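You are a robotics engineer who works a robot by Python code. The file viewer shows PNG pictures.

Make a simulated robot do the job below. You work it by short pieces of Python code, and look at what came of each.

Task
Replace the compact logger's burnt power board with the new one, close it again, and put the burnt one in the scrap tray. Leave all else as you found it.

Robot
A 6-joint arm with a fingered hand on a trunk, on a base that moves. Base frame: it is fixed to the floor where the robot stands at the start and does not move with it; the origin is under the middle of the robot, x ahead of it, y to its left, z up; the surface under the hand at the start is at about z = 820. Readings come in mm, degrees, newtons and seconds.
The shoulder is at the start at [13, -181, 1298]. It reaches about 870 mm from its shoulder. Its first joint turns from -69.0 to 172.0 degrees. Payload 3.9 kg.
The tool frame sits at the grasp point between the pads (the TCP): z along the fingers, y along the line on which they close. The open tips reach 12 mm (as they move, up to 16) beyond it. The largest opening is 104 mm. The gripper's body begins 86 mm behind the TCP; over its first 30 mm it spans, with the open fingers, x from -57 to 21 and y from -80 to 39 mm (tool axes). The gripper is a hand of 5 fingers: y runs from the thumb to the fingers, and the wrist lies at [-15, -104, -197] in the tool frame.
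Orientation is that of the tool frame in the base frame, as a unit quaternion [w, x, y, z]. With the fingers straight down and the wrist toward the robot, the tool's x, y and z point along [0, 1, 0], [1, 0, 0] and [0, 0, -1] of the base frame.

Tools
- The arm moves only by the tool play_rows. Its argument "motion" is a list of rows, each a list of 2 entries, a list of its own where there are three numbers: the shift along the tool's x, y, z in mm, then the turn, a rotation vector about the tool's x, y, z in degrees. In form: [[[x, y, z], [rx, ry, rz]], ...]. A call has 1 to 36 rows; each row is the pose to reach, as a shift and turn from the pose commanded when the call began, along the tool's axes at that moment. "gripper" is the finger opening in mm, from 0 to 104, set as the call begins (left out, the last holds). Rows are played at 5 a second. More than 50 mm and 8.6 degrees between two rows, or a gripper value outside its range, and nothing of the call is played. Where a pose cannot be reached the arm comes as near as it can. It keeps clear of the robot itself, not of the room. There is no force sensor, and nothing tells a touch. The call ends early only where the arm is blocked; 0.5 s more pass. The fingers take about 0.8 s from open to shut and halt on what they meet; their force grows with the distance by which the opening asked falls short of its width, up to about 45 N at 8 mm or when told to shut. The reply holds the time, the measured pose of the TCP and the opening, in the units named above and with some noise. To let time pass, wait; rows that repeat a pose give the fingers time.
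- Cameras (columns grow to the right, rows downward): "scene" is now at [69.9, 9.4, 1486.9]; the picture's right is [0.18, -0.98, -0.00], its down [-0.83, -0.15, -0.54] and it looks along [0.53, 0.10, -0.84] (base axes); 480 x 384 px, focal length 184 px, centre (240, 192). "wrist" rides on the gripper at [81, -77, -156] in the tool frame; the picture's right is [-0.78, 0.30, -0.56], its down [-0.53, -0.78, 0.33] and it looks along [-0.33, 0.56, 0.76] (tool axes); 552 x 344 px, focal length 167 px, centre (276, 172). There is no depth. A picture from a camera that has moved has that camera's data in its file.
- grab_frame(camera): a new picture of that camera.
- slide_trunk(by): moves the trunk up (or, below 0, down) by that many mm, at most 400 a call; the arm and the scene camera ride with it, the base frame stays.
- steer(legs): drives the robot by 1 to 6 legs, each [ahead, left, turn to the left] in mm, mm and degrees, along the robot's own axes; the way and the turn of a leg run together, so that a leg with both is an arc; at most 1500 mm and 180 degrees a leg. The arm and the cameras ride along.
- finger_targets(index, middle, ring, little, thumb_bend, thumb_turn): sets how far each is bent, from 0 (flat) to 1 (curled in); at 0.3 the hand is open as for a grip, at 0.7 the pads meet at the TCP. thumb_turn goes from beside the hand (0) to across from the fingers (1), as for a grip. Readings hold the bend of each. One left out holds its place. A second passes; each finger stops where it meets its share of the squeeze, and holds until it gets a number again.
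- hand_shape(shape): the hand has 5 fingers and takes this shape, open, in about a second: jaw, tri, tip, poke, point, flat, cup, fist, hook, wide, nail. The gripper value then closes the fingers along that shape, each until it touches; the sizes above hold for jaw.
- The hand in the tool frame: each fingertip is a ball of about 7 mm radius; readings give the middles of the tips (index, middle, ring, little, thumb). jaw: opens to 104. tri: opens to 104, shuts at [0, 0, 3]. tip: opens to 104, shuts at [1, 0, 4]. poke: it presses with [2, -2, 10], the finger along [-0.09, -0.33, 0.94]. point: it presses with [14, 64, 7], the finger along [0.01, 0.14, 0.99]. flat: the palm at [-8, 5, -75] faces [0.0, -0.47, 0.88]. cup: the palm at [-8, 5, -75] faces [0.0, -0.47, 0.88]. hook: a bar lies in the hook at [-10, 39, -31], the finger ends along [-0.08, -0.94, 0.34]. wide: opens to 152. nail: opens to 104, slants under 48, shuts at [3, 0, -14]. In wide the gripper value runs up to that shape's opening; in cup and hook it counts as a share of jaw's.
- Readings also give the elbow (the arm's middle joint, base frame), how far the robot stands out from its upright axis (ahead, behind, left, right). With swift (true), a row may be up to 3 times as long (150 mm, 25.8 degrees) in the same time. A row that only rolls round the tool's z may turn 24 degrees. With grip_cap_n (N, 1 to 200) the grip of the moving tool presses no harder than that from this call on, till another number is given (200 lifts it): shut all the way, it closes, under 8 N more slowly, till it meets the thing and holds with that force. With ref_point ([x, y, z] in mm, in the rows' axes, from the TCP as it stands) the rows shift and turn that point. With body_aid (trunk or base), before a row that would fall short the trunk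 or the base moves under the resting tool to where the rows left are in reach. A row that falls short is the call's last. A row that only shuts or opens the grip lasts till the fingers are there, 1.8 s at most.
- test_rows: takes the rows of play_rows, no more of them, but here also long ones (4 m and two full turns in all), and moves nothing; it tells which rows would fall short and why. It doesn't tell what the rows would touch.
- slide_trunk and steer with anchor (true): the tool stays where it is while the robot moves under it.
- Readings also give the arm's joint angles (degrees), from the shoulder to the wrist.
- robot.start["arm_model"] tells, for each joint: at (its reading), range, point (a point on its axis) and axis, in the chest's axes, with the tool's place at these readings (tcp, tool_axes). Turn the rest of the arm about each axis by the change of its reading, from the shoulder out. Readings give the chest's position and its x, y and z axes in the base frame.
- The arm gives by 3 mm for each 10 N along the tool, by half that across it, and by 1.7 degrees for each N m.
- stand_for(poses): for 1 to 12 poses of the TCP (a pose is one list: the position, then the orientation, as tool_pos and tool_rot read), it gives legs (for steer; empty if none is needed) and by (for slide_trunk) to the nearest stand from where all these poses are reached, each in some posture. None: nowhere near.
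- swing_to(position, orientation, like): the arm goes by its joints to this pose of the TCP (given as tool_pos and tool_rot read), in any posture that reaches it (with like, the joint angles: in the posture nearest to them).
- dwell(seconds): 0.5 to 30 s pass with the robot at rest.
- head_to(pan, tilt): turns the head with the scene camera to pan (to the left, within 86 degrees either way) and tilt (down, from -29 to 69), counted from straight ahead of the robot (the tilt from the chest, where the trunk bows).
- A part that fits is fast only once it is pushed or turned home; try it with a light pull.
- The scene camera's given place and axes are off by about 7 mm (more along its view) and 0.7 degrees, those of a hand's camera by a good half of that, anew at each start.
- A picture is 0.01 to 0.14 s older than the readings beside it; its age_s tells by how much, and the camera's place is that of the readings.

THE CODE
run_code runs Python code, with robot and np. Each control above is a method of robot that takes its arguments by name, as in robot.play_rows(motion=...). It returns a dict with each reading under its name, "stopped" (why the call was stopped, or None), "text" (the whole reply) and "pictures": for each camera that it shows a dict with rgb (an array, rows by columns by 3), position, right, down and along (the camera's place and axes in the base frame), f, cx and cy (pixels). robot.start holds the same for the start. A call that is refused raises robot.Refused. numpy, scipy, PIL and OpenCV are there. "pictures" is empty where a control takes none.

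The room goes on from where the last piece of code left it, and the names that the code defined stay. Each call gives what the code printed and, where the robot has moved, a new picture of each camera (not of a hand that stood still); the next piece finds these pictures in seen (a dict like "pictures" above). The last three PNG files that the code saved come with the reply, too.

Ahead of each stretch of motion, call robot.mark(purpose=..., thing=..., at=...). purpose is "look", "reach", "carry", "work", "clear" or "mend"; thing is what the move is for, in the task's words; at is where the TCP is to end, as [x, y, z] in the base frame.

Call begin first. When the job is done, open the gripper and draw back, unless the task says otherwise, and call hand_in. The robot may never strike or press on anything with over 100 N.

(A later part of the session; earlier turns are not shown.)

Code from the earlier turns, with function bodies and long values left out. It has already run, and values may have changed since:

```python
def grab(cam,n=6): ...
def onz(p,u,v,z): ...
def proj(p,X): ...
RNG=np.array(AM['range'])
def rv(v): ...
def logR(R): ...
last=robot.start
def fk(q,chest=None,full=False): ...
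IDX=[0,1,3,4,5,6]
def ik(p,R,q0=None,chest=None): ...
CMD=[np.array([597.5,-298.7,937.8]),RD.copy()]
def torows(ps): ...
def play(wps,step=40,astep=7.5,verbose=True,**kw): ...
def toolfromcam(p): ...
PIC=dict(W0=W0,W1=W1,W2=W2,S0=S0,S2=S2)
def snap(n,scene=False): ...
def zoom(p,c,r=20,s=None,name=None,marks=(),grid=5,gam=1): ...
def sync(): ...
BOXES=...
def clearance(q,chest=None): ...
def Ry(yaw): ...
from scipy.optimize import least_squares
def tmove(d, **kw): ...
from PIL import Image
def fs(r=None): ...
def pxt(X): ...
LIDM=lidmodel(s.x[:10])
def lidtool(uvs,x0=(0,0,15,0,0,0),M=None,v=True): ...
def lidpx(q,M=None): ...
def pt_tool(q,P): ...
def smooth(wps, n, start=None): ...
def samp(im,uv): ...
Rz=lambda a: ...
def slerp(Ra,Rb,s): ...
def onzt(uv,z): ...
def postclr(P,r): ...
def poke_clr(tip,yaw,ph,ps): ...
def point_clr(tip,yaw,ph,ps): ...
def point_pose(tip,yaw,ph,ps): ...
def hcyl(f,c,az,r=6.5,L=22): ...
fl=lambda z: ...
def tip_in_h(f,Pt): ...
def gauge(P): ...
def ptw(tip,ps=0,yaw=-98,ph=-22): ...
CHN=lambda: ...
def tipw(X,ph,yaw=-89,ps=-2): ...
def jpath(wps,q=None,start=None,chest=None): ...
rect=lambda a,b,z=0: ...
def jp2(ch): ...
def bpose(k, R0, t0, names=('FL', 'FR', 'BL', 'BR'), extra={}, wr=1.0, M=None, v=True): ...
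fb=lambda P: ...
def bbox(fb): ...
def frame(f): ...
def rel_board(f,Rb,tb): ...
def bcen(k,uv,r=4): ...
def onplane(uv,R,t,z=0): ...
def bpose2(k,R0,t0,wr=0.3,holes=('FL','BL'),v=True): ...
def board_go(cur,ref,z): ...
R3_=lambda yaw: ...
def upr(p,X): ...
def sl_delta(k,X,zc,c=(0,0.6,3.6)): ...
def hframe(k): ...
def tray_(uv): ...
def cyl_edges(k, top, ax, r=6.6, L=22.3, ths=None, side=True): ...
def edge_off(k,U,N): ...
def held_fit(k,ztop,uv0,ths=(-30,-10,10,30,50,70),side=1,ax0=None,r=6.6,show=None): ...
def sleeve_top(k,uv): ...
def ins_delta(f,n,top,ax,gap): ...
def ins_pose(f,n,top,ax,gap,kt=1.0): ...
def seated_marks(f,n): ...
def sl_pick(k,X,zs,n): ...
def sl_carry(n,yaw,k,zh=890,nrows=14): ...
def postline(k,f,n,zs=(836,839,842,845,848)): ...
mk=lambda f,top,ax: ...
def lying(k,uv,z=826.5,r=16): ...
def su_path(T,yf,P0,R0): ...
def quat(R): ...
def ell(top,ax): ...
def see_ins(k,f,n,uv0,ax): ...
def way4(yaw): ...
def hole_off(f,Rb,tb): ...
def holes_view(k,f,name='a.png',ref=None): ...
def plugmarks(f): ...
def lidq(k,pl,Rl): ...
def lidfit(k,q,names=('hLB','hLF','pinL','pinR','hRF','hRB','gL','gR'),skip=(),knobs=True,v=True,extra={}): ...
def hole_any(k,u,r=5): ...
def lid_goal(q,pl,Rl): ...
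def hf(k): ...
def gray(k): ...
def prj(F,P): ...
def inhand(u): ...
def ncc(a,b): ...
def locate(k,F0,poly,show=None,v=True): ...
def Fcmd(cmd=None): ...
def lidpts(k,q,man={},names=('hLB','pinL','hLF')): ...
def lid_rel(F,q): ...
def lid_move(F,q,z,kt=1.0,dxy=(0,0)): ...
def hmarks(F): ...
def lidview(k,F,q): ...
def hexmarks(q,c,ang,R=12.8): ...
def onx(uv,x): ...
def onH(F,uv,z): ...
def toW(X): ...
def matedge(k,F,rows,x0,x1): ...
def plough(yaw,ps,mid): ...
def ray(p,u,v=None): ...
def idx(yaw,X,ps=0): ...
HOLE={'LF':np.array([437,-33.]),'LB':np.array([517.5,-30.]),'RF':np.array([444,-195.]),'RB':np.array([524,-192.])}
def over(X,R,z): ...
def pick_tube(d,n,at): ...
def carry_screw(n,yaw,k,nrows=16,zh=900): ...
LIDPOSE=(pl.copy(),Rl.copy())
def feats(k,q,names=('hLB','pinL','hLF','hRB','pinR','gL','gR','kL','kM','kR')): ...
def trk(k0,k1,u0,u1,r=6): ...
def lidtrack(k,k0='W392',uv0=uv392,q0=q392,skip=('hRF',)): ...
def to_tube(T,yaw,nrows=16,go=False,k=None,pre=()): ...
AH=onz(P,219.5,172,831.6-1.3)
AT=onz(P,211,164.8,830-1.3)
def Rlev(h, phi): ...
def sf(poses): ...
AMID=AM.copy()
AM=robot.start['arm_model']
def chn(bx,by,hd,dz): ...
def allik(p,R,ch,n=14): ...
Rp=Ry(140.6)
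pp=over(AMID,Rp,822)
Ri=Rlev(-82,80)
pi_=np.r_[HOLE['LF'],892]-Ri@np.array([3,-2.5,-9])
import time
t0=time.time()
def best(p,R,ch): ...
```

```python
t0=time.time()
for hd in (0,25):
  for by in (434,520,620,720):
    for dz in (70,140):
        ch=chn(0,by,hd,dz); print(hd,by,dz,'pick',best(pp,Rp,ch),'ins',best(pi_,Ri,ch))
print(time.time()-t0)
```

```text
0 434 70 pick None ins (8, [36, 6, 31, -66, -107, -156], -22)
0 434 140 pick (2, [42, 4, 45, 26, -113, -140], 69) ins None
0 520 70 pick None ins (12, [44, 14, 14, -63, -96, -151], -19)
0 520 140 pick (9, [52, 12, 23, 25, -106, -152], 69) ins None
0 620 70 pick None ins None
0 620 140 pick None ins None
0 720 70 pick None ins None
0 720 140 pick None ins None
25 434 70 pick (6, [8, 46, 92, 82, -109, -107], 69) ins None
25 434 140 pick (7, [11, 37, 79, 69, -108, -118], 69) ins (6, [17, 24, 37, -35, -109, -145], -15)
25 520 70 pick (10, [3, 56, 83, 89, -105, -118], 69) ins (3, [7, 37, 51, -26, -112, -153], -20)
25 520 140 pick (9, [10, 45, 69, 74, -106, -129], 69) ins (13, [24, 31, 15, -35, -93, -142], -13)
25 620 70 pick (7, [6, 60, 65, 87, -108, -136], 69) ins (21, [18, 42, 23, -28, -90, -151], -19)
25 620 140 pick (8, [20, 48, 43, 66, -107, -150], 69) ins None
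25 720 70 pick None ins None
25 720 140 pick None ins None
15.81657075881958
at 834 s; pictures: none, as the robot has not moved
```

```python
def avgp(n=10):
    ps=[toolfromcam(grab('wrist')) for i in range(n)]; P=np.array([p for p,R in ps]); R0=ps[0][1]
    Rm=R0@rv(np.mean([logR(R0.T@R) for p,R in ps],0)); return P.mean(0),P.std(0),Rm
T2=np.array([423,199.5]); R=Ry(-20); tg=over(T2,R,851)
w=[(np.r_[(CMD[0][:2]+tg[:2])/2,857],slerp(CMD[1],R,.5)),(tg+[0,-3,2],R),(tg,R)]
sm=smooth(w,6); print(robot.test_rows(motion=torows([(a,b) for a,b,_ in sm]+[(tg-[0,0,18],R)]))['text'].split('\n')[0])
robot.mark(purpose='reach',thing='screw',at=[float(tg[0]),float(tg[1]),834.])
play(sm,gripper=17); fs(); snap('401'); a=avgp(); print(a[0].round(1),a[1].round(1),CMD[0])
_=zoom('W401',(268,203),(16,14),gam=0.7,name='a.png')
```

```text
would fall short: row 5, 6, 7 (row 5: the arm would meet the robot's body; short by 9.0 mm and 1.0 degrees; the last pose is in reach with the trunk moved by -100.0 mm; with body_aid the robot looks for a place from which the rows are in reach)
t 835.2 stop None pos [421.8 184.  852.7] err [ -1.9 -12.2   1.7] rerr [-0.1 -0.3 -1.2] w 16.7 q [8.4, -4.1, 0.0, 123.5, -16.3, -92.4, 14.2]
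t 835.2 p [421.8, 184.0, 852.7] w 16.7 bend [0.72, 0.93, 0.95, 0.96, 0.5, 1.0] I [  2.9  16.4 -13.6] M [ -9.1  -4.4 -46.6] T [  1.9 -17.2 -15.2]
[421.4 184.2 854. ] [0. 0. 0.] [423.7  196.16 851.  ]
a.png origin 252 189 scale 35
at 835 s; pictures: scene, wrist, a.png
```

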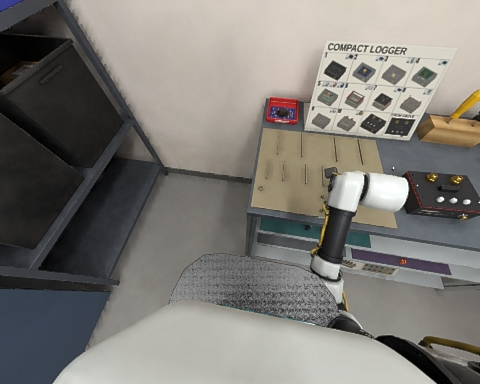

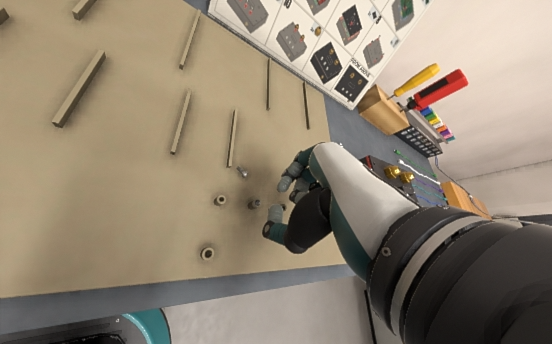

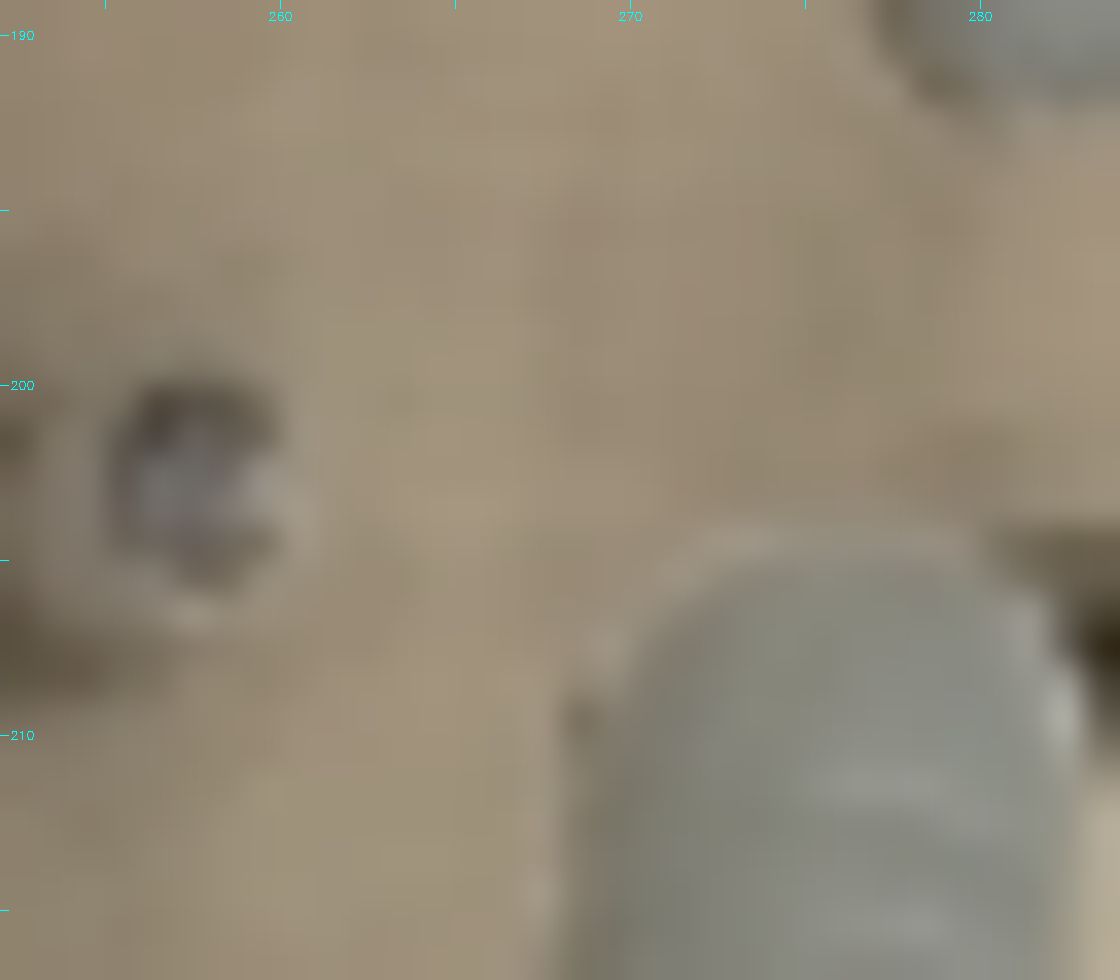

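```python
sync(); print(CMD[0]); X=onz(PIC['W401'],257.5,203,842); print(X)
for y in (-14,-8,0,8,15):
    R=Ry(y); tg=over(X,R,851)
    w=[(tg,R)]
    sm=smooth(w,6); o=jpath(w+[(tg-[0,0,18],R)]); print(y,robot.test_rows(motion=torows([(a,b) for a,b,_ in sm]+[(tg-[0,0,19],R),(tg+[0,4,-19],R),(tg+[0,4,20],R)]))['text'].split('\n')[0][:110],o[-1])
```

```text
[421.58 184.11 853.36]
[422.03 200.11 842.  ]
-14 would fall short: row 3, 4, 5, 6, 8, 9 (row 3: the arm would meet the robot's body; short by 5.0 mm and 3.0 de (np.float64(0.0), [6, -3, 122, -11, -89, 10], (80, 'bench', 13))
-8 every row is in reach (np.float64(0.0), [6, 0, 123, -5, -89, 7], (80, 'bench', 13))
0 every row is in reach (np.float64(0.0), [5, 4, 124, 4, -89, 3], (80, 'bench', 13))
8 every row is in reach (np.float64(0.0), [5, 9, 124, 12, -89, -1], (80, 'bench', 13))
15 every row is in reach (np.float64(0.0), [5, 13, 124, 20, -89, -5], (80, 'bench', 13))
at 835 s; pictures: scene, wrist
```

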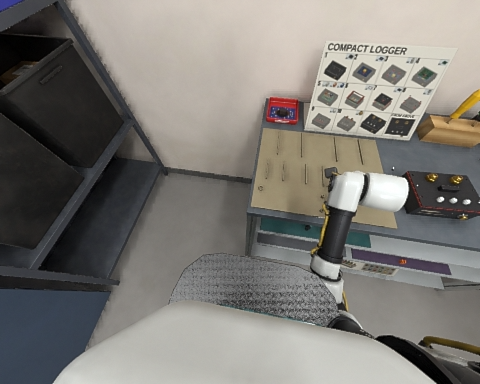

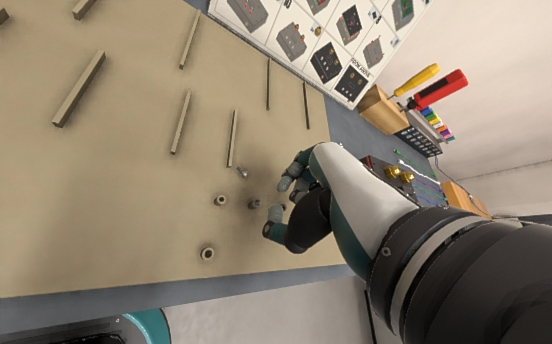

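```python
R=Ry(-5); tg=over(X,R,849); robot.mark(purpose='reach',thing='screw',at=[float(tg[0]),float(tg[1]),834.])
play(smooth([(tg+[0,-5,3],slerp(CMD[1],R,.8)),(tg,R)],5)); fs(); snap('402'); print(toolfromcam(PIC['W402'])[0].round(1),CMD[0])
_=zoom('W402',(268,203),(16,14),gam=0.7,name='a.png')
```

```text
t 836.5 stop None pos [424.1 199.1 848.4] err [ 0.5  2.  -0.6] rerr [-0.2 -0.2 -0.1] w 16.7 q [7.5, 0.0, 0.0, 125.3, -3.3, -92.2, 3.8]
t 836.5 p [424.1, 199.1, 848.4] w 16.7 bend [0.72, 0.93, 0.95, 0.96, 0.5, 1.0] I [  2.9  16.4 -13.6] M [ -9.1  -4.4 -46.6] T [  1.9 -17.2 -15.2]
[424.3 197.  849.9] [423.57 197.07 849.  ]
a.png origin 252 189 scale 35
at 837 s; pictures: scene, wrist, a.png
```

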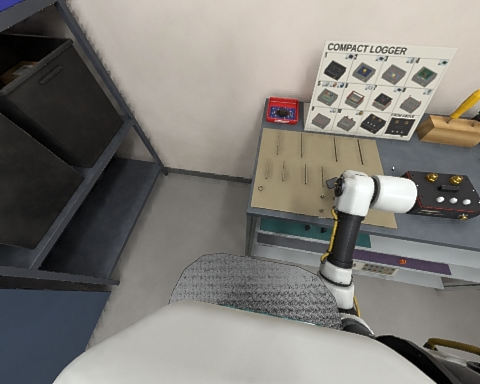

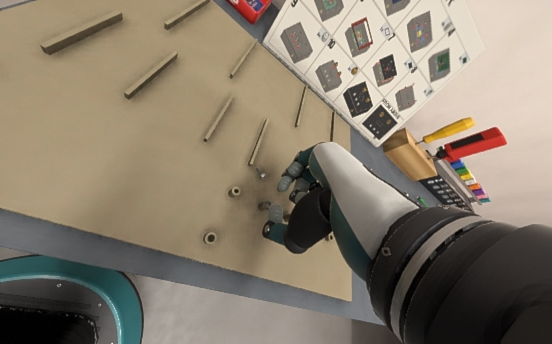

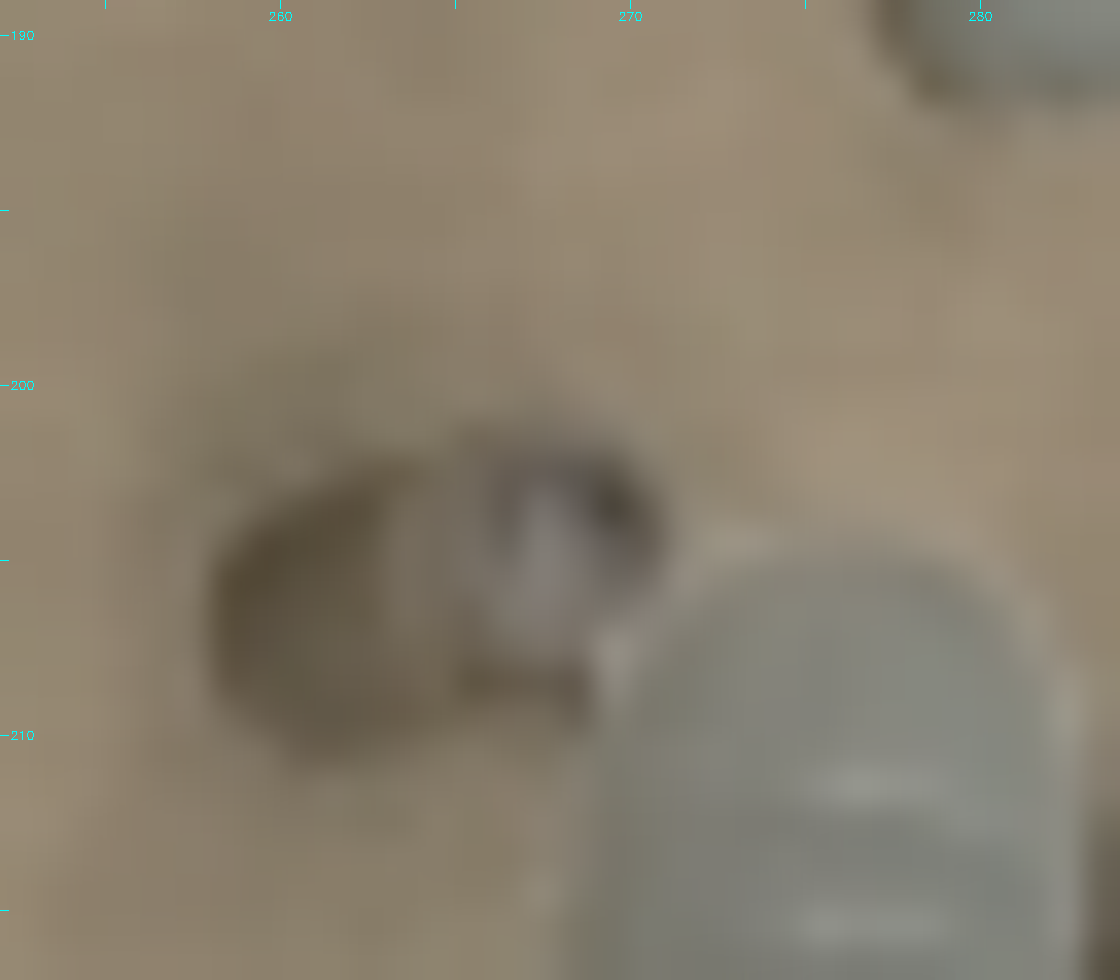

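```python
_=zoom('W400',(170,150),(170,150),s=4,name='a.png',grid=10)
```

```text
a.png origin 0 0 scale 4
at 837 s; pictures: a.png
```

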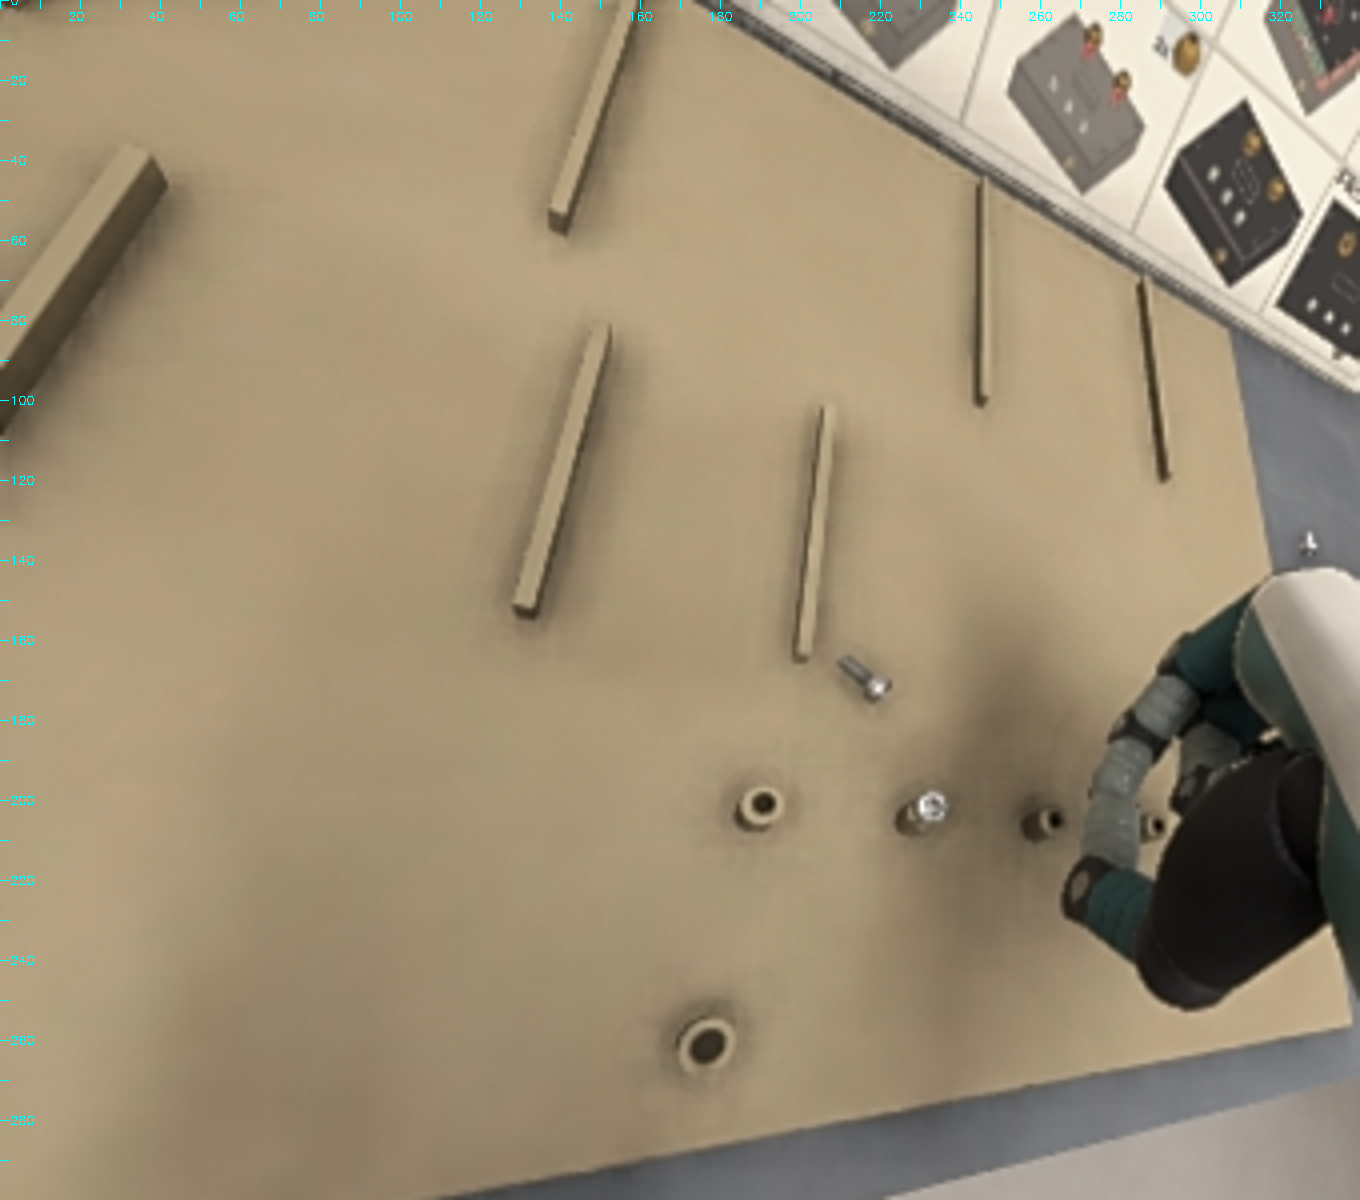

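```python
MF={'t3':((191,201),838),'ring':((177,261),833),'r1':((200.3,163.8),830),'r2':((131.5,152),830),'r3':((139.5,55.5),830),'r4':((245.3,100),830),'r5':((291,118.5),830),'r6':((37,41),834),'r2b':((150.5,83),830),'r1b':((206.5,103),830),'cor':((337.5,256),827)}
def gray(k): return PIC[k]['rgb'].astype('f4').mean(2)
def findf(k,X,k0='W400',r=5,sr=3.5,pk=None):
    g=np.mgrid[-r:r+.1:.5,-r:r+.1:.5].reshape(2,-1).T; g=g[np.hypot(*g.T)<=r]; G=X+np.c_[g,np.zeros(len(g))]
    t=samp(gray(k0),proj(PIC[k0],G)); t=t-t.mean(); U=proj(pk or PIC[k],G); u0=proj(pk or PIC[k],X)
    if not(4<u0[0]<548 and 4<u0[1]<340): return None
    b=gray(k); c0=np.zeros(2)
    for st,rr in ((.5,sr),(.1,.5)):
        S=np.mgrid[-rr:rr+1e-6:st,-rr:rr+1e-6:st].reshape(2,-1).T+c0
        V=samp(b,U[None]+S[:,None]); V=V-V.mean(1,keepdims=True); c=V@t/np.sqrt((V*V).sum(1)*(t@t)+1e-6); c0=S[c.argmax()]
    return (u0+c0,c.max())
MX={n:onz(PIC['W400'],*u,z) for n,(u,z) in MF.items()}
KS=['W389','W390a','W390b','W390c','W398','W399a','W399b','W400','W401','W402']
OBS={k:{n:f[0] for n in MX for f in [findf(k,MX[n])] if f is not None and f[1]>0.8} for k in KS}
print({k:len(v) for k,v in OBS.items()})
def campose(k,x):
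    p=dict(PIC[k]); pt,Rt=toolfromcam(p); dR=rv(x[3:]); p['position']=pt+x[:3]+dR@(p['position']-pt)
    for a in ('right','down','along'): p[a]=dR@p[a]
    return p
NS=list(MX)
def res(v):
    X=v[:3*len(NS)].reshape(-1,3); Ps=v[3*len(NS):].reshape(-1,6); r=[]
    for k,x in zip(KS,Ps):
        p=campose(k,x)
        for n,u in OBS[k].items(): r+=list((proj(p,X[NS.index(n)])-u)/0.15)
        r+=list(x[:3]/1.0)+list(x[3:]/0.25)
    r+=list((X[:,2]-[MF[n][1] for n in NS])/3)
    return np.array(r)
s=least_squares(res,np.r_[np.array([MX[n] for n in NS]).ravel(),np.zeros(6*len(KS))],loss='soft_l1')
MXB=dict(zip(NS,s.x[:3*len(NS)].reshape(-1,3))); PB=dict(zip(KS,s.x[3*len(NS):].reshape(-1,6)))
for n in NS: print(n,MXB[n].round(1))
for k in KS: print(k,toolfromcam(PIC[k])[0].round(1),'->',(toolfromcam(PIC[k])[0]+PB[k][:3]).round(1),PB[k][3:].round(2))
```

```text
{'W389': 9, 'W390a': 9, 'W390b': 8, 'W390c': 8, 'W398': 11, 'W399a': 10, 'W399b': 10, 'W400': 11, 'W401': 11, 'W402': 9}
t3 [422.2 237.7 837.2]
ring [371.9 242.1 831.5]
r1 [464.8 232.  829.8]
r2 [464.9 289.8 830.7]
r3 [583.8 306.  828.7]
r4 [584.6 177.9 827.7]
r5 [587.5  86.  826.4]
r6 [548.7 366.2 832.7]
r2b [549.1 289.9 832.4]
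r1b [544.9 233.3 835.1]
cor [351.2  15.6 818.7]
W389 [420.5 113.2 849.6] -> [421.3 114.3 850.1] [-0.11 -0.18  0.08]
W390a [420.3 115.3 834.6] -> [419.9 116.9 834.6] [-0.07 -0.14  0.07]
W390b [420.5 115.2 834.8] -> [419.8 116.6 834.5] [-0.03 -0.09  0.06]
W390c [419.1 116.  857.9] -> [419.8 116.9 858. ] [-0.13 -0.22  0.04]
W398 [418.4 156.1 849.8] -> [418.7 155.5 850.7] [-0.08  0.06  0.01]
W399a [421.1 155.6 831.6] -> [421.3 154.5 832.7] [ 0.    0.04 -0.01]
W399b [420.8 154.7 833.7] -> [420.9 154.5 833.1] [ 0.12  0.17 -0.06]
W400 [421.5 154.4 856.1] -> [420.8 154.5 855.6] [-0.04 -0.07  0.03]
W401 [421.4 184.2 854. ] -> [421.8 182.6 854.2] [ 0.13  0.18 -0.13]
W402 [424.3 197.  849.9] -> [423.5 194.6 849.6] [ 0.25  0.21 -0.16]
at 837 s; pictures: none, as the robot has not moved
```

```python
def tri(obs):
    A=np.zeros((3,3)); b=np.zeros(3)
    for p,u in obs:
        d=ray(p,*u); d=d/np.linalg.norm(d); M=np.eye(3)-np.outer(d,d); A+=M; b+=M@p['position']
    X=np.linalg.solve(A,b); return X,[np.round(proj(p,X)-u,2).tolist() for p,u in obs]
CP={k:campose(k,PB[k]) for k in KS}
X0=onz(CP['W400'],233,201.5,842)
Image.fromarray(np.hstack([zoom(k,proj(CP[k],X0),9,s=16,gam=.8,marks=[proj(CP[k],X0)]) for k in ('W390a','W398','W400','W401','W402')])).save('a.png')
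print([proj(CP[k],X0).round(1).tolist() for k in ('W390a','W398','W400','W401','W402')])
print(tri([(CP['W400'],(233,201.5)),(CP['W401'],(257.6,203)),(CP['W402'],(267.9,204.8))]))
for k,u in (('W390a',(275.3,200.5)),('W399a',(275.7,199.8)),('W402',(267.9,204.8))):
    pt,Rt=toolfromcam(CP[k]); X=onz(CP[k],*u,842); print(k,X.round(1),(Rt.T@(X-pt)).round(1))
```

```text
[[197.9, 200.6], [235.8, 198.6], [233.0, 201.5], [257.4, 202.6], [268.6, 203.6]]
(array([423.81, 196.16, 836.91]), [[0.38, 0.37], [-0.47, -0.04], [0.22, -0.28]])
W390a [421.5 121.2 842. ] [ 4.6 -0.7 -7.3]
W399a [422.9 159.7 842. ] [ 5.4 -0.7 -9.3]
W402 [421.3 198.9 842. ] [ 4.1 -2.6  7.6]
at 837 s; pictures: a.png
```

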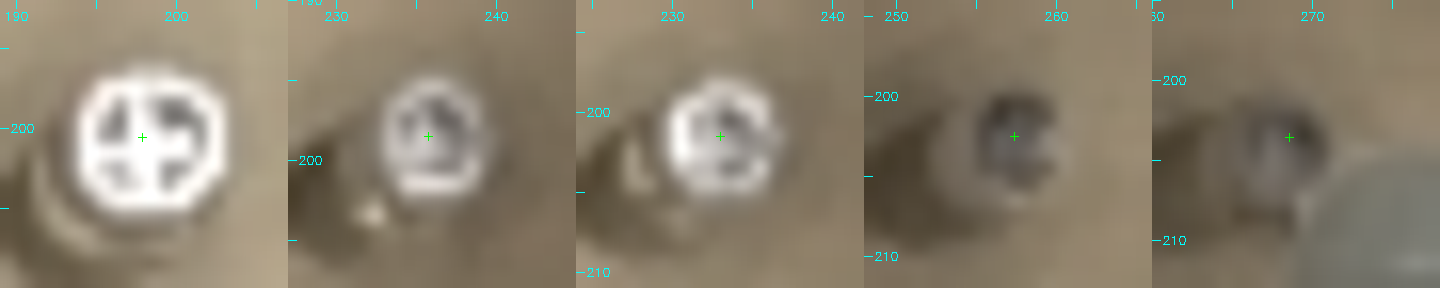

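```python
def matfix(k):
    ob={n:f[0] for n in MX for f in [findf(k,MX[n])] if f is not None and f[1]>0.8}
    def r(x):
        p=campose(k,x); return np.r_[np.concatenate([(proj(p,MXB[n])-u)/0.15 for n,u in ob.items()]),x[:3]/1.,x[3:]/.25]
    x=least_squares(r,np.zeros(6),loss='soft_l1').x; CP[k]=campose(k,x); print(k,len(ob),'tcp',toolfromcam(PIC[k])[0].round(1),'->',toolfromcam(CP[k])[0].round(1)); return toolfromcam(CP[k])
robot.mark(purpose='reach',thing='screw',at=[422,196.5,834.])
tmove([(-0.5,-1.6,5),(-0.5,-1.9,11),(-0.5,-1.9,14),(-0.5,-1.9,15)]); snap('403'); matfix('W403')
Image.fromarray(np.hstack([zoom(k,(273,201),(13,12),s=17,gam=0.8,marks=[(275.3,200.5)]) for k in ('W390a','W399a','W403')])).save('a.png')
```

```text
t 837.5 stop None pos [422.4 198.  833.8] err [ 0.8  1.3 -0.2] rerr [-0.1 -0.2 -0.1] w 16.7 q [5.6, 0.2, 0.0, 124.2, -3.2, -89.3, 4.1]
W403 9 tcp [423.7 197.5 833.6] -> [421.7 194.4 835.4]
at 838 s; pictures: scene, wrist, a.png
```

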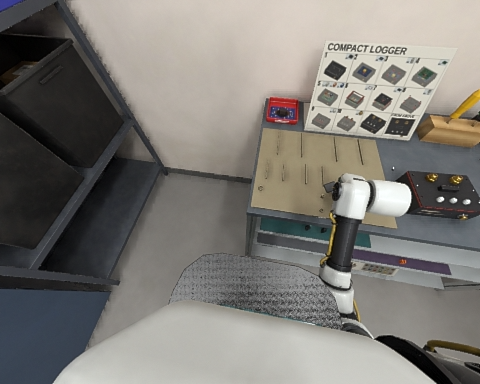

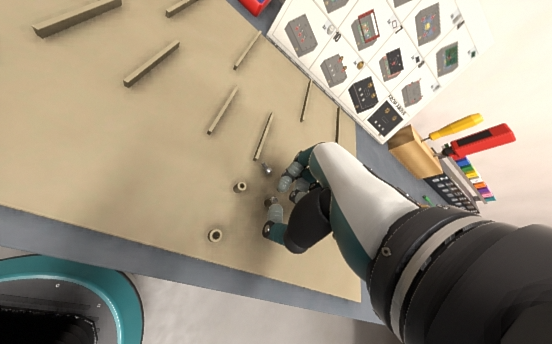

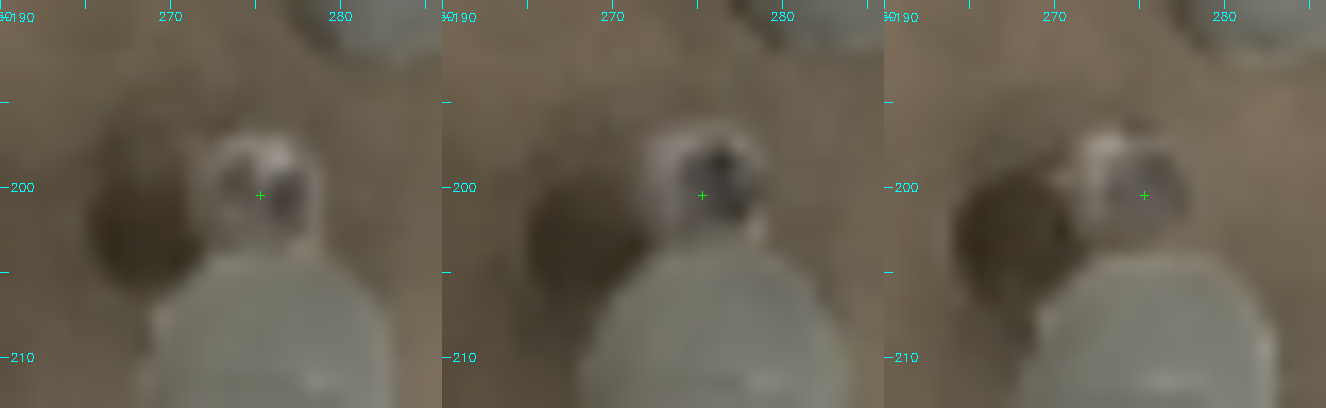

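```python
tmove([(0.2,0,0.7)]); tmove([(0,0,0),(0,0,0)],gripper=0,grip_cap_n=5); fs(); snap('404'); matfix('W404')
Image.fromarray(np.hstack([zoom(k,(273,201),(13,12),s=17,gam=0.8,marks=[(275.3,200.5)]) for k in ('W390b','W399b','W404')])).save('a.png')
```

```text
t 838.4 stop None pos [421.8 197.6 833.1] err [ 0.1  0.7 -0.2] rerr [-0.1 -0.2 -0.1] w 16.7 q [5.4, 0.2, 0.0, 124.2, -3.2, -89.1, 4.2]
t 839.7 stop None pos [421.2 197.5 834.3] err [-0.5  0.6  1. ] rerr [-0.2 -0.3 -0.1] w 4.1 q [5.5, 0.2, 0.0, 124.2, -3.2, -89.2, 4.2]
t 839.7 p [421.2, 197.5, 834.3] w 4.1 bend [0.76, 0.96, 0.98, 0.99, 0.5, 1.0] I [  3.9   6.  -14. ] M [ -8.3  -3.8 -51.8] T [  2.4 -12.1 -16.2]
W404 9 tcp [423.3 197.3 833.2] -> [421.1 194.3 834.3]
at 840 s; pictures: scene, wrist, a.png
```

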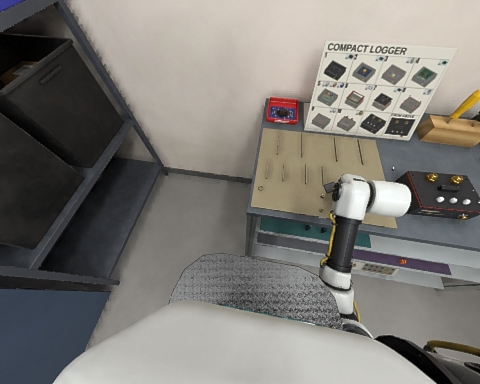

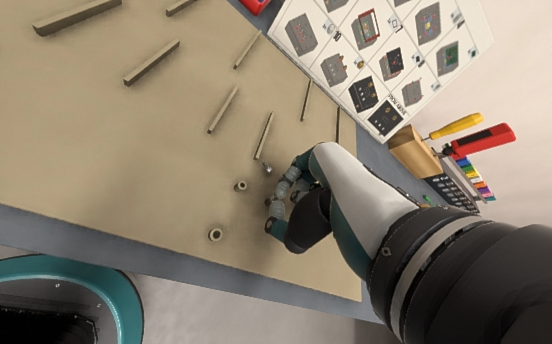

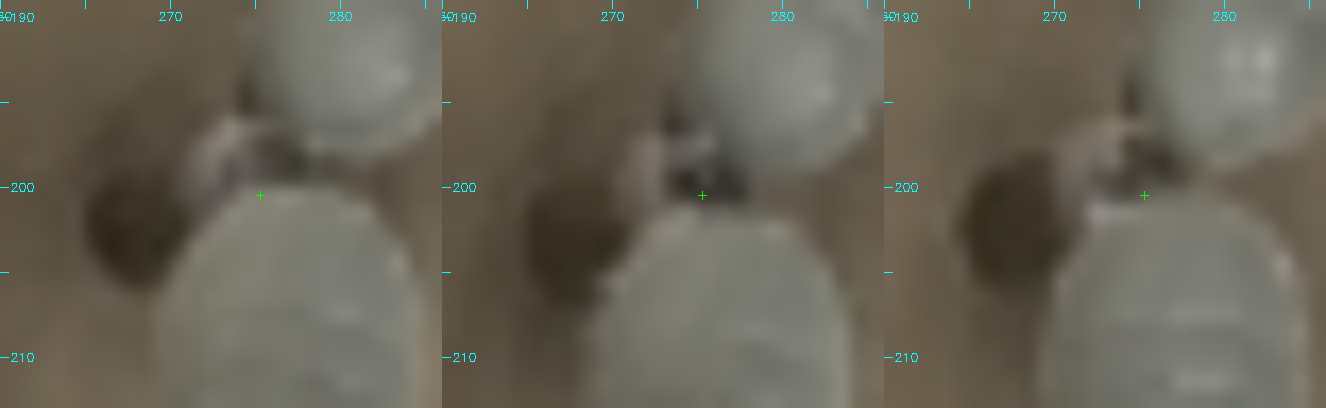

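```python
robot.mark(purpose='carry',thing='screw',at=[float(HOLE['LB'][0]),float(HOLE['LB'][1]),883.])
tmove([(0,0,-1.2),(0,0,-2.6),(0,0,-4.5)]); fs(); snap('405'); matfix('W405')
Image.fromarray(np.hstack([zoom(k,(273,201),(13,12),s=17,gam=0.8,marks=[(275.3,200.5)]) for k in ('W404','W405','W390c')])).save('a.png')
```

```text
t 840.9 stop None pos [422.1 196.6 837.6] err [ 0.4 -0.3 -0.2] rerr [-0.1 -0.2 -0.1] w 2.2 q [6.0, 0.3, 0.0, 124.6, -3.1, -90.0, 4.1]
t 840.9 p [422.1, 196.6, 837.6] w 2.2 bend [0.76, 0.98, 1.0, 1.0, 0.5, 1.0] I [  3.6   6.1 -12.8] M [ -8.9  -3.6 -55.3] T [  2.8 -11.5 -14.9]
W405 9 tcp [422.7 196.5 838.8] -> [421.4 194.3 838.3]
at 841 s; pictures: scene, wrist, a.png
```

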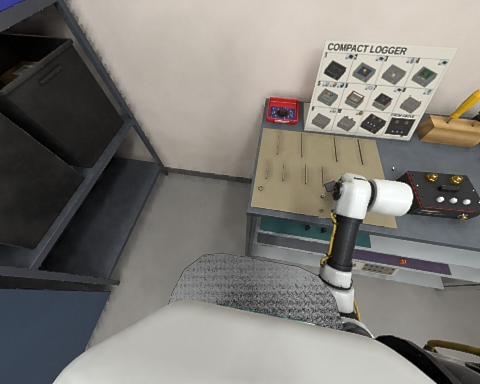

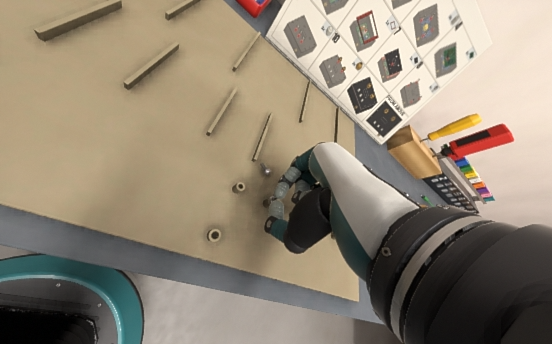

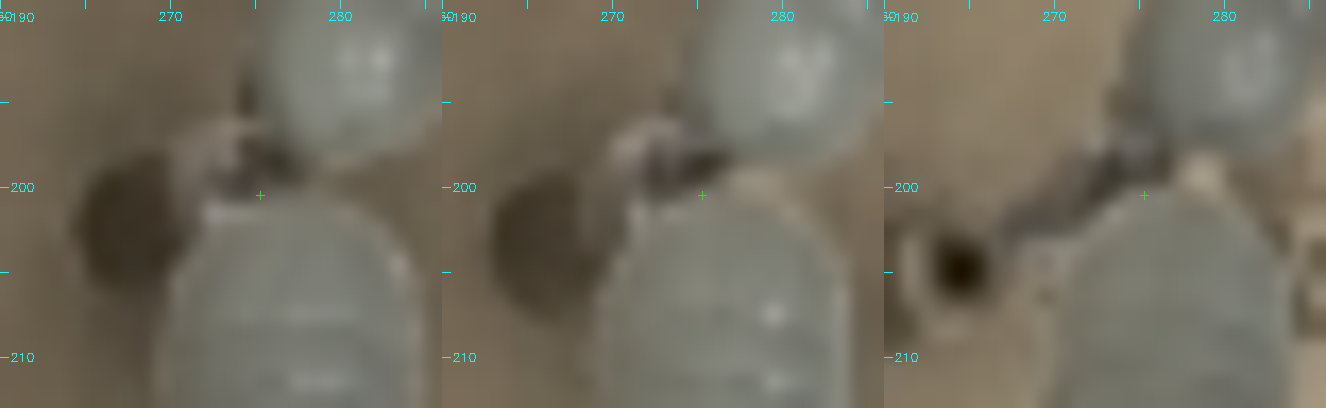

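```python
def carry2(n,yaw,k,lift,nrows=12,zh=894,mid=None):
    R=Ry(yaw); p0,R0=CMD[0].copy(),CMD[1].copy(); tg=np.r_[HOLE[n],0]-R@np.array([3.9,-2.9,0]); tg[2]=zh; u=tg-p0; u[2]=0; L=np.linalg.norm(u); u/=L
    up=[(p0+[0,0,z],R0,60) for z in lift]; s0=(up[-1][0],R0)
    w=mid(p0,R0,tg,R,u) if mid else [(np.r_[p0[:2]+u[:2]*8,885],slerp(R0,R,.1)),(np.r_[p0[:2]+u[:2]*60+[8,0],910],slerp(R0,R,.5)),(np.r_[tg[:2]-u[:2]*45,912],R),(np.r_[tg[:2]-u[:2]*5,904],R),(tg,R)]
    sm=up+smooth(w,nrows,start=s0); t=robot.test_rows(motion=torows([(a,b) for a,b,_ in sm]+[(tg-[0,0,12],R)]))['text']; print(t.split('\n')[0])
    if t.startswith('every'):
        play(sm,astep=8.4); fs(); snap(k); print(toolfromcam(PIC['W'+k])[0].round(1))
        zoom('W'+k,(269,201),(14,12),gam=0.7,name='a.png')
carry2('LB',-20,'406',(3,7,13))
```

```text
every row is in reach
t 844.2 stop None pos [521.9 -36.  894.7] err [ 1.6 -1.   0.7] rerr [-0.   0.3  0. ] w 1.1 q [24.5, 38.5, 0.0, 95.6, 25.5, -81.2, 21.6]
t 844.2 p [521.9, -36.0, 894.7] w 1.1 bend [0.76, 1.0, 1.0, 1.0, 0.5, 1.0] I [  3.6   6.1 -12.8] M [ -7.9  -2.4 -57.7] T [  2.1 -11.8 -15.9]
[520.2 -35.  897. ]
a.png origin 255 189 scale 41
at 844 s; pictures: scene, wrist, a.png
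```

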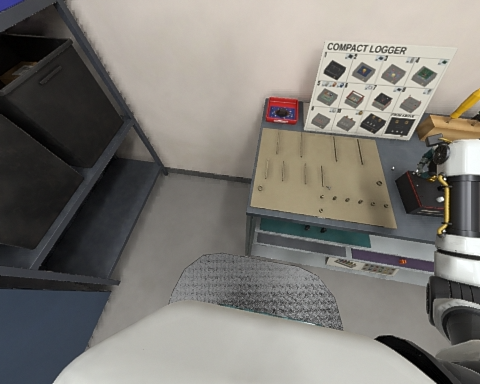

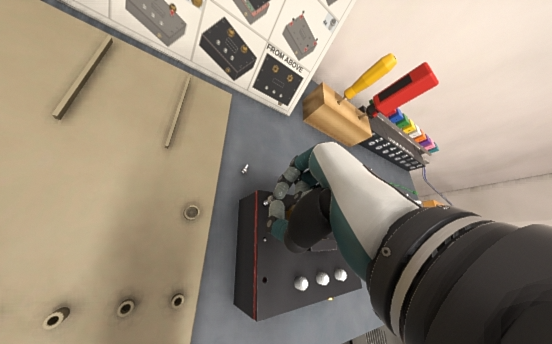

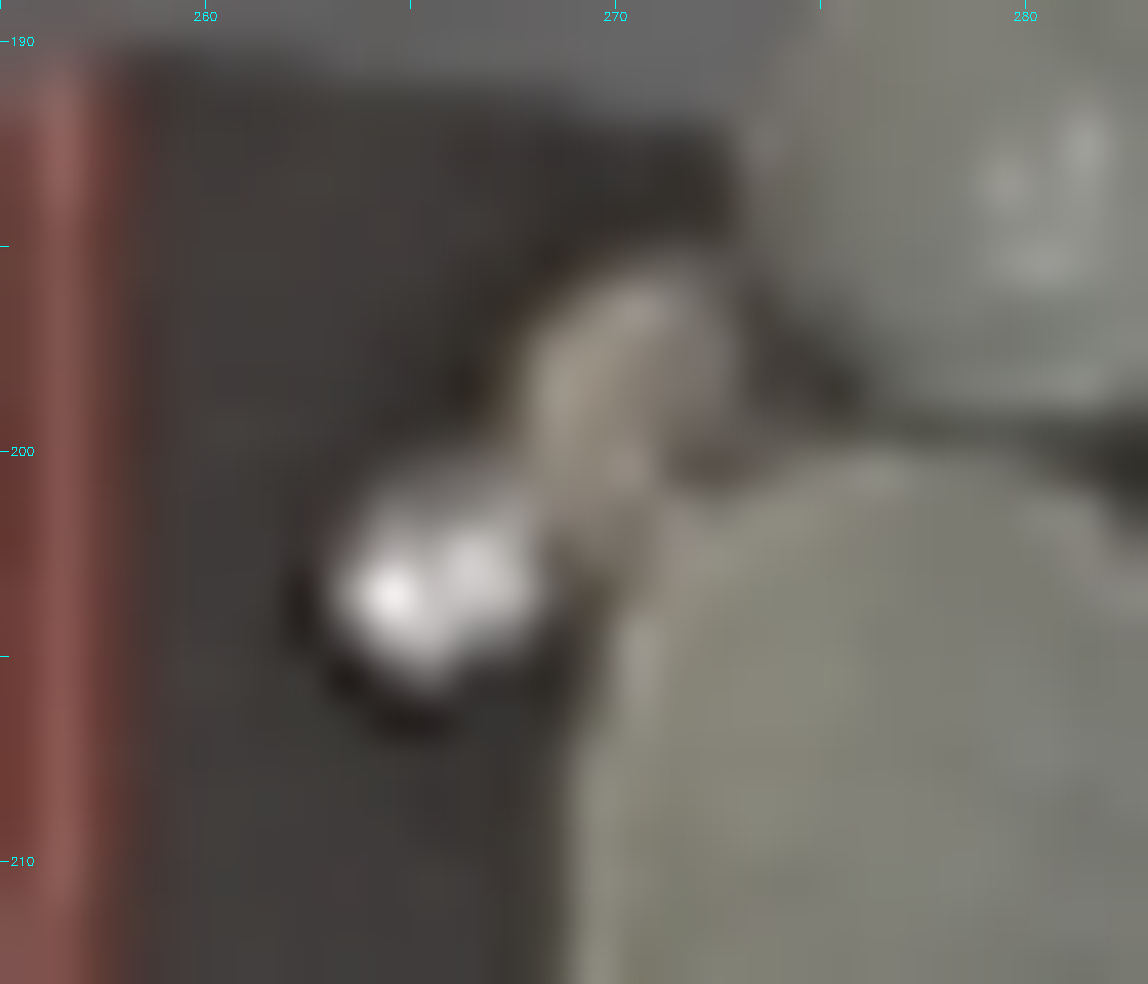

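```python
qq=lidq('W406',*LIDPOSE); U=lidpx(qq)
_=zoom('W406',(305,255),(65,75),name='a.png',gam=.7,marks=[U[n] for n in U])
print({n:U[n].round(1).tolist() for n in U})
```

```text
a.png origin 240 180 scale 6
{'hLB': [264.2, 204.4], 'hLF': [264.3, 280.0], 'hRF': [353.8, 264.3], 'hRB': [344.5, 212.3], 'pinL': [264.2, 239.2], 'pinR': [348.9, 236.9], 'cLB': [258.1, 190.5], 'cRF': [361.5, 287.8], 'cLF': [256.6, 320.8], 'cRB': [345.7, 203.2], 'kL': [300.3, 283.3], 'kM': [321.7, 278.7], 'kR': [339.6, 274.9], 'gL': [304.7, 213.6], 'gR': [341.0, 216.4]}
at 844 s; pictures: a.png
```

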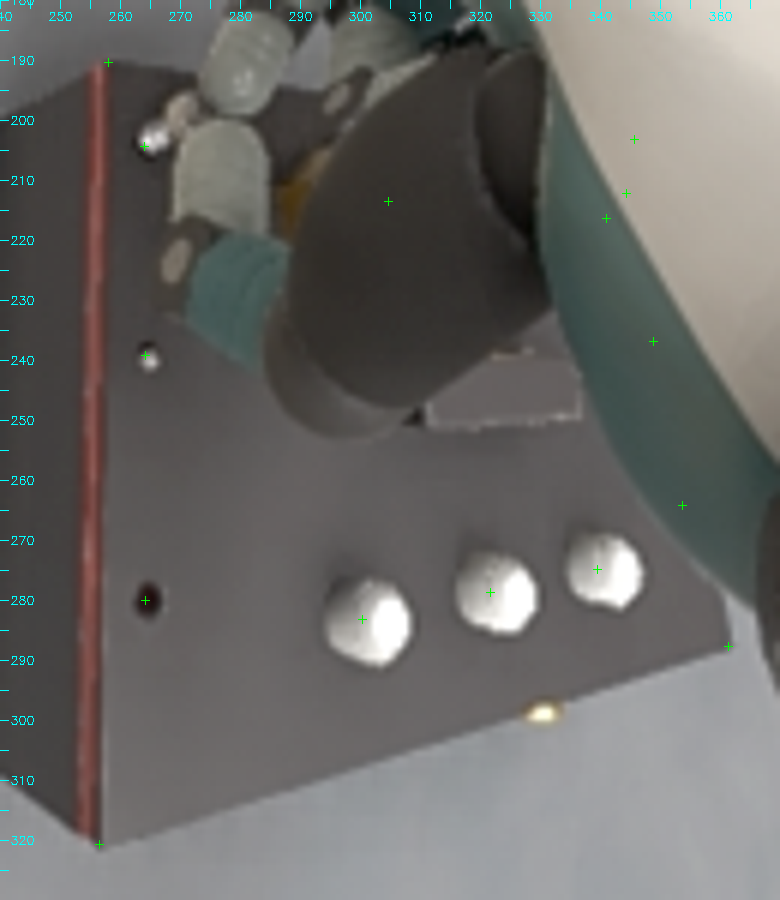

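```python
qq=lidtool({'hLF':(264.7,280.1),'pinL':(264.7,239.3),'cLB':(258.3,190.5),'cLF':(257,321.5),'cRF':(362,287.8),'kL':(301,283.5),'kM':(322.4,278.8),'kR':(340.3,275.1),'hLB':(264.8,204.4)},qq)
print(pt_tool(qq,LIDM['hLB']).round(1),lidpx(qq)['hLB'].round(1))
for z in (7,8,9,10): print(onzt((265.4,203.2),z).round(1))
for z in (-7,-6,-5,-4): print('head',onzt((271.7,199.7),z).round(1))
```

```text
in tool [-89.3 -15.4  15.7] rot [ 0.1 -0.3 23.1] res 0.3
[ 4.  -3.  15.5] [264.5 204.3]
[ 7.3 -5.   7. ]
[ 6.8 -4.5  8. ]
[ 6.4 -4.1  9. ]
[ 5.9 -3.6 10. ]
head [ 7.8 -3.8 -7. ]
head [ 7.3 -3.3 -6. ]
head [ 6.8 -2.8 -5. ]
head [ 6.4 -2.3 -4. ]
at 844 s; pictures: none, as the robot has not moved
```

```python
robot.mark(purpose='carry',thing='screw',at=(CMD[0]+[0,-2.5,-11.5]).round(1).tolist())
tmove([(-2.4,0.9,2),(-2.4,0.9,4.5),(-2.4,0.9,7.5),(-2.4,0.9,11)]); fs(); snap('407')
qq=lidq('W407',*LIDPOSE); print(pt_tool(qq,LIDM['hLB']).round(1))
Image.fromarray(np.hstack([zoom(k,(269,201),(13,12),s=24,gam=0.7) for k in ('W406','W407')])).save('a.png')
```

```text
t 845.5 stop None pos [520.5 -37.8 884.8] err [ 0.2 -0.2  1.8] rerr [-0.1  0.1  0. ] w 1.1 q [23.8, 38.0, 0.0, 94.4, 25.0, -79.4, 21.2]
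t 845.5 p [520.5, -37.8, 884.8] w 1.1 bend [0.76, 1.0, 1.0, 1.0, 0.5, 1.0] I [  3.6   6.1 -12.8] M [ -7.9  -2.4 -57.7] T [  2.1 -11.8 -15.9]
[ 5.8 -4.5  3.5]
at 845 s; pictures: scene, wrist, a.png
```

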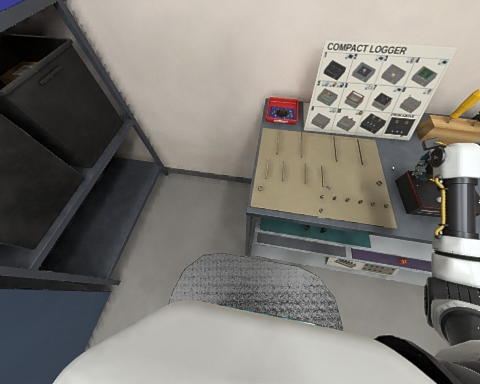

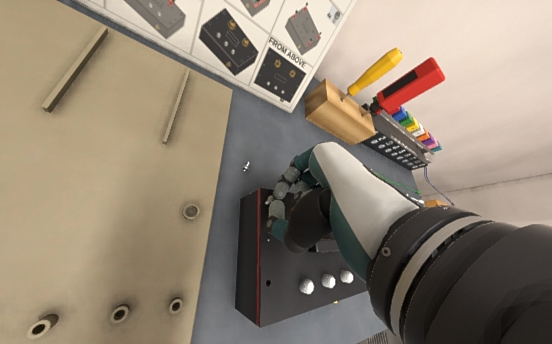

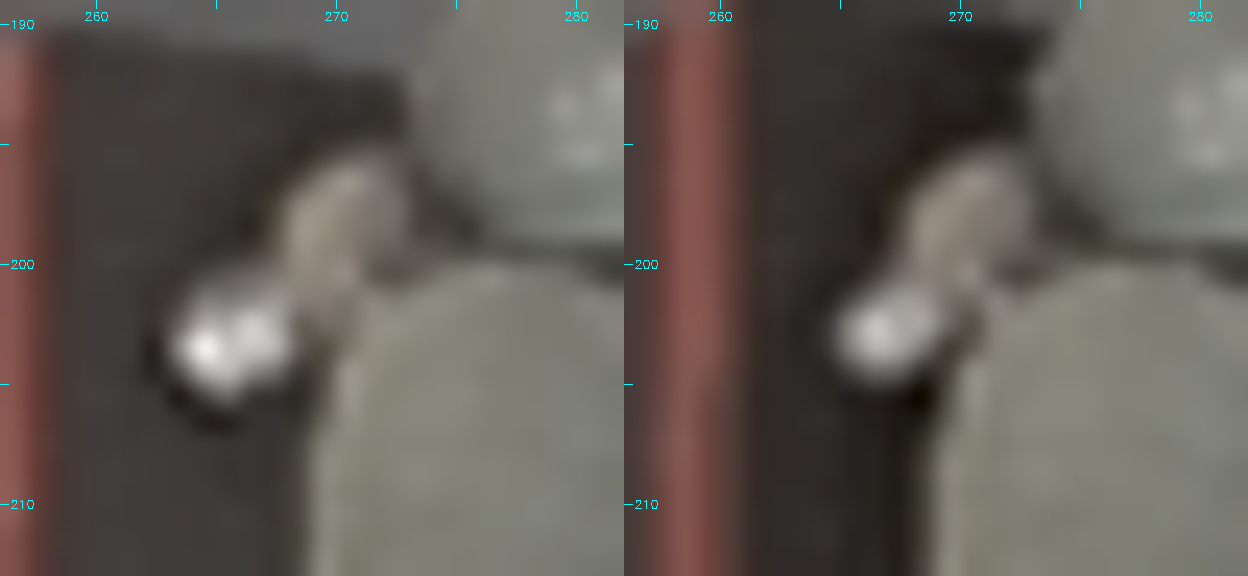

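```python
tmove([(0,0,1.8)]); fs(); snap('408a')
robot.mark(purpose='clear',thing='screw',at=(CMD[0]+[0,0,22]).round(1).tolist())
tmove([(0,0,0),(0,0,0),(0,0,-4),(0,0,-12),(0,0,-22)],gripper=17); fs(); snap('408')
qq=lidq('W408',*LIDPOSE)
Image.fromarray(np.hstack([zoom('W408a',(269,201),(13,12),s=24,gam=0.7),zoom('W408',(263,204),(13,12),s=24,gam=0.7,marks=[pxt(pt_tool(qq,np.array(LIDM['hLB'])+[0,0,z]))[0] for z in (0,3.2,8.7)])])).save('a.png')
```

```text
t 845.9 stop None pos [520.1 -37.4 882.2] err [-0.2  0.2  1. ] rerr [-0.1  0.1  0. ] w 1.1 q [23.6, 38.1, 0.0, 94.4, 25.0, -79.2, 21.3]
t 845.9 p [520.1, -37.4, 882.2] w 1.1 bend [0.76, 1.0, 1.0, 1.0, 0.5, 1.0] I [  4.    5.2 -13.9] M [ -7.9  -2.4 -57.7] T [  1.9 -14.  -15.3]
t 848.0 stop None pos [521.2 -37.2 903.7] err [0.9 0.4 0.5] rerr [-0.1  0.1  0. ] w 17.1 q [25.3, 39.2, 0.0, 95.8, 26.2, -82.0, 21.6]
t 848.0 p [521.2, -37.2, 903.7] w 17.1 bend [0.73, 0.93, 0.95, 0.96, 0.5, 1.0] I [  3.2  16.  -13.6] M [ -8.5  -4.3 -46.6] T [  2.7 -16.1 -14.9]
at 848 s; pictures: scene, wrist, a.png
```

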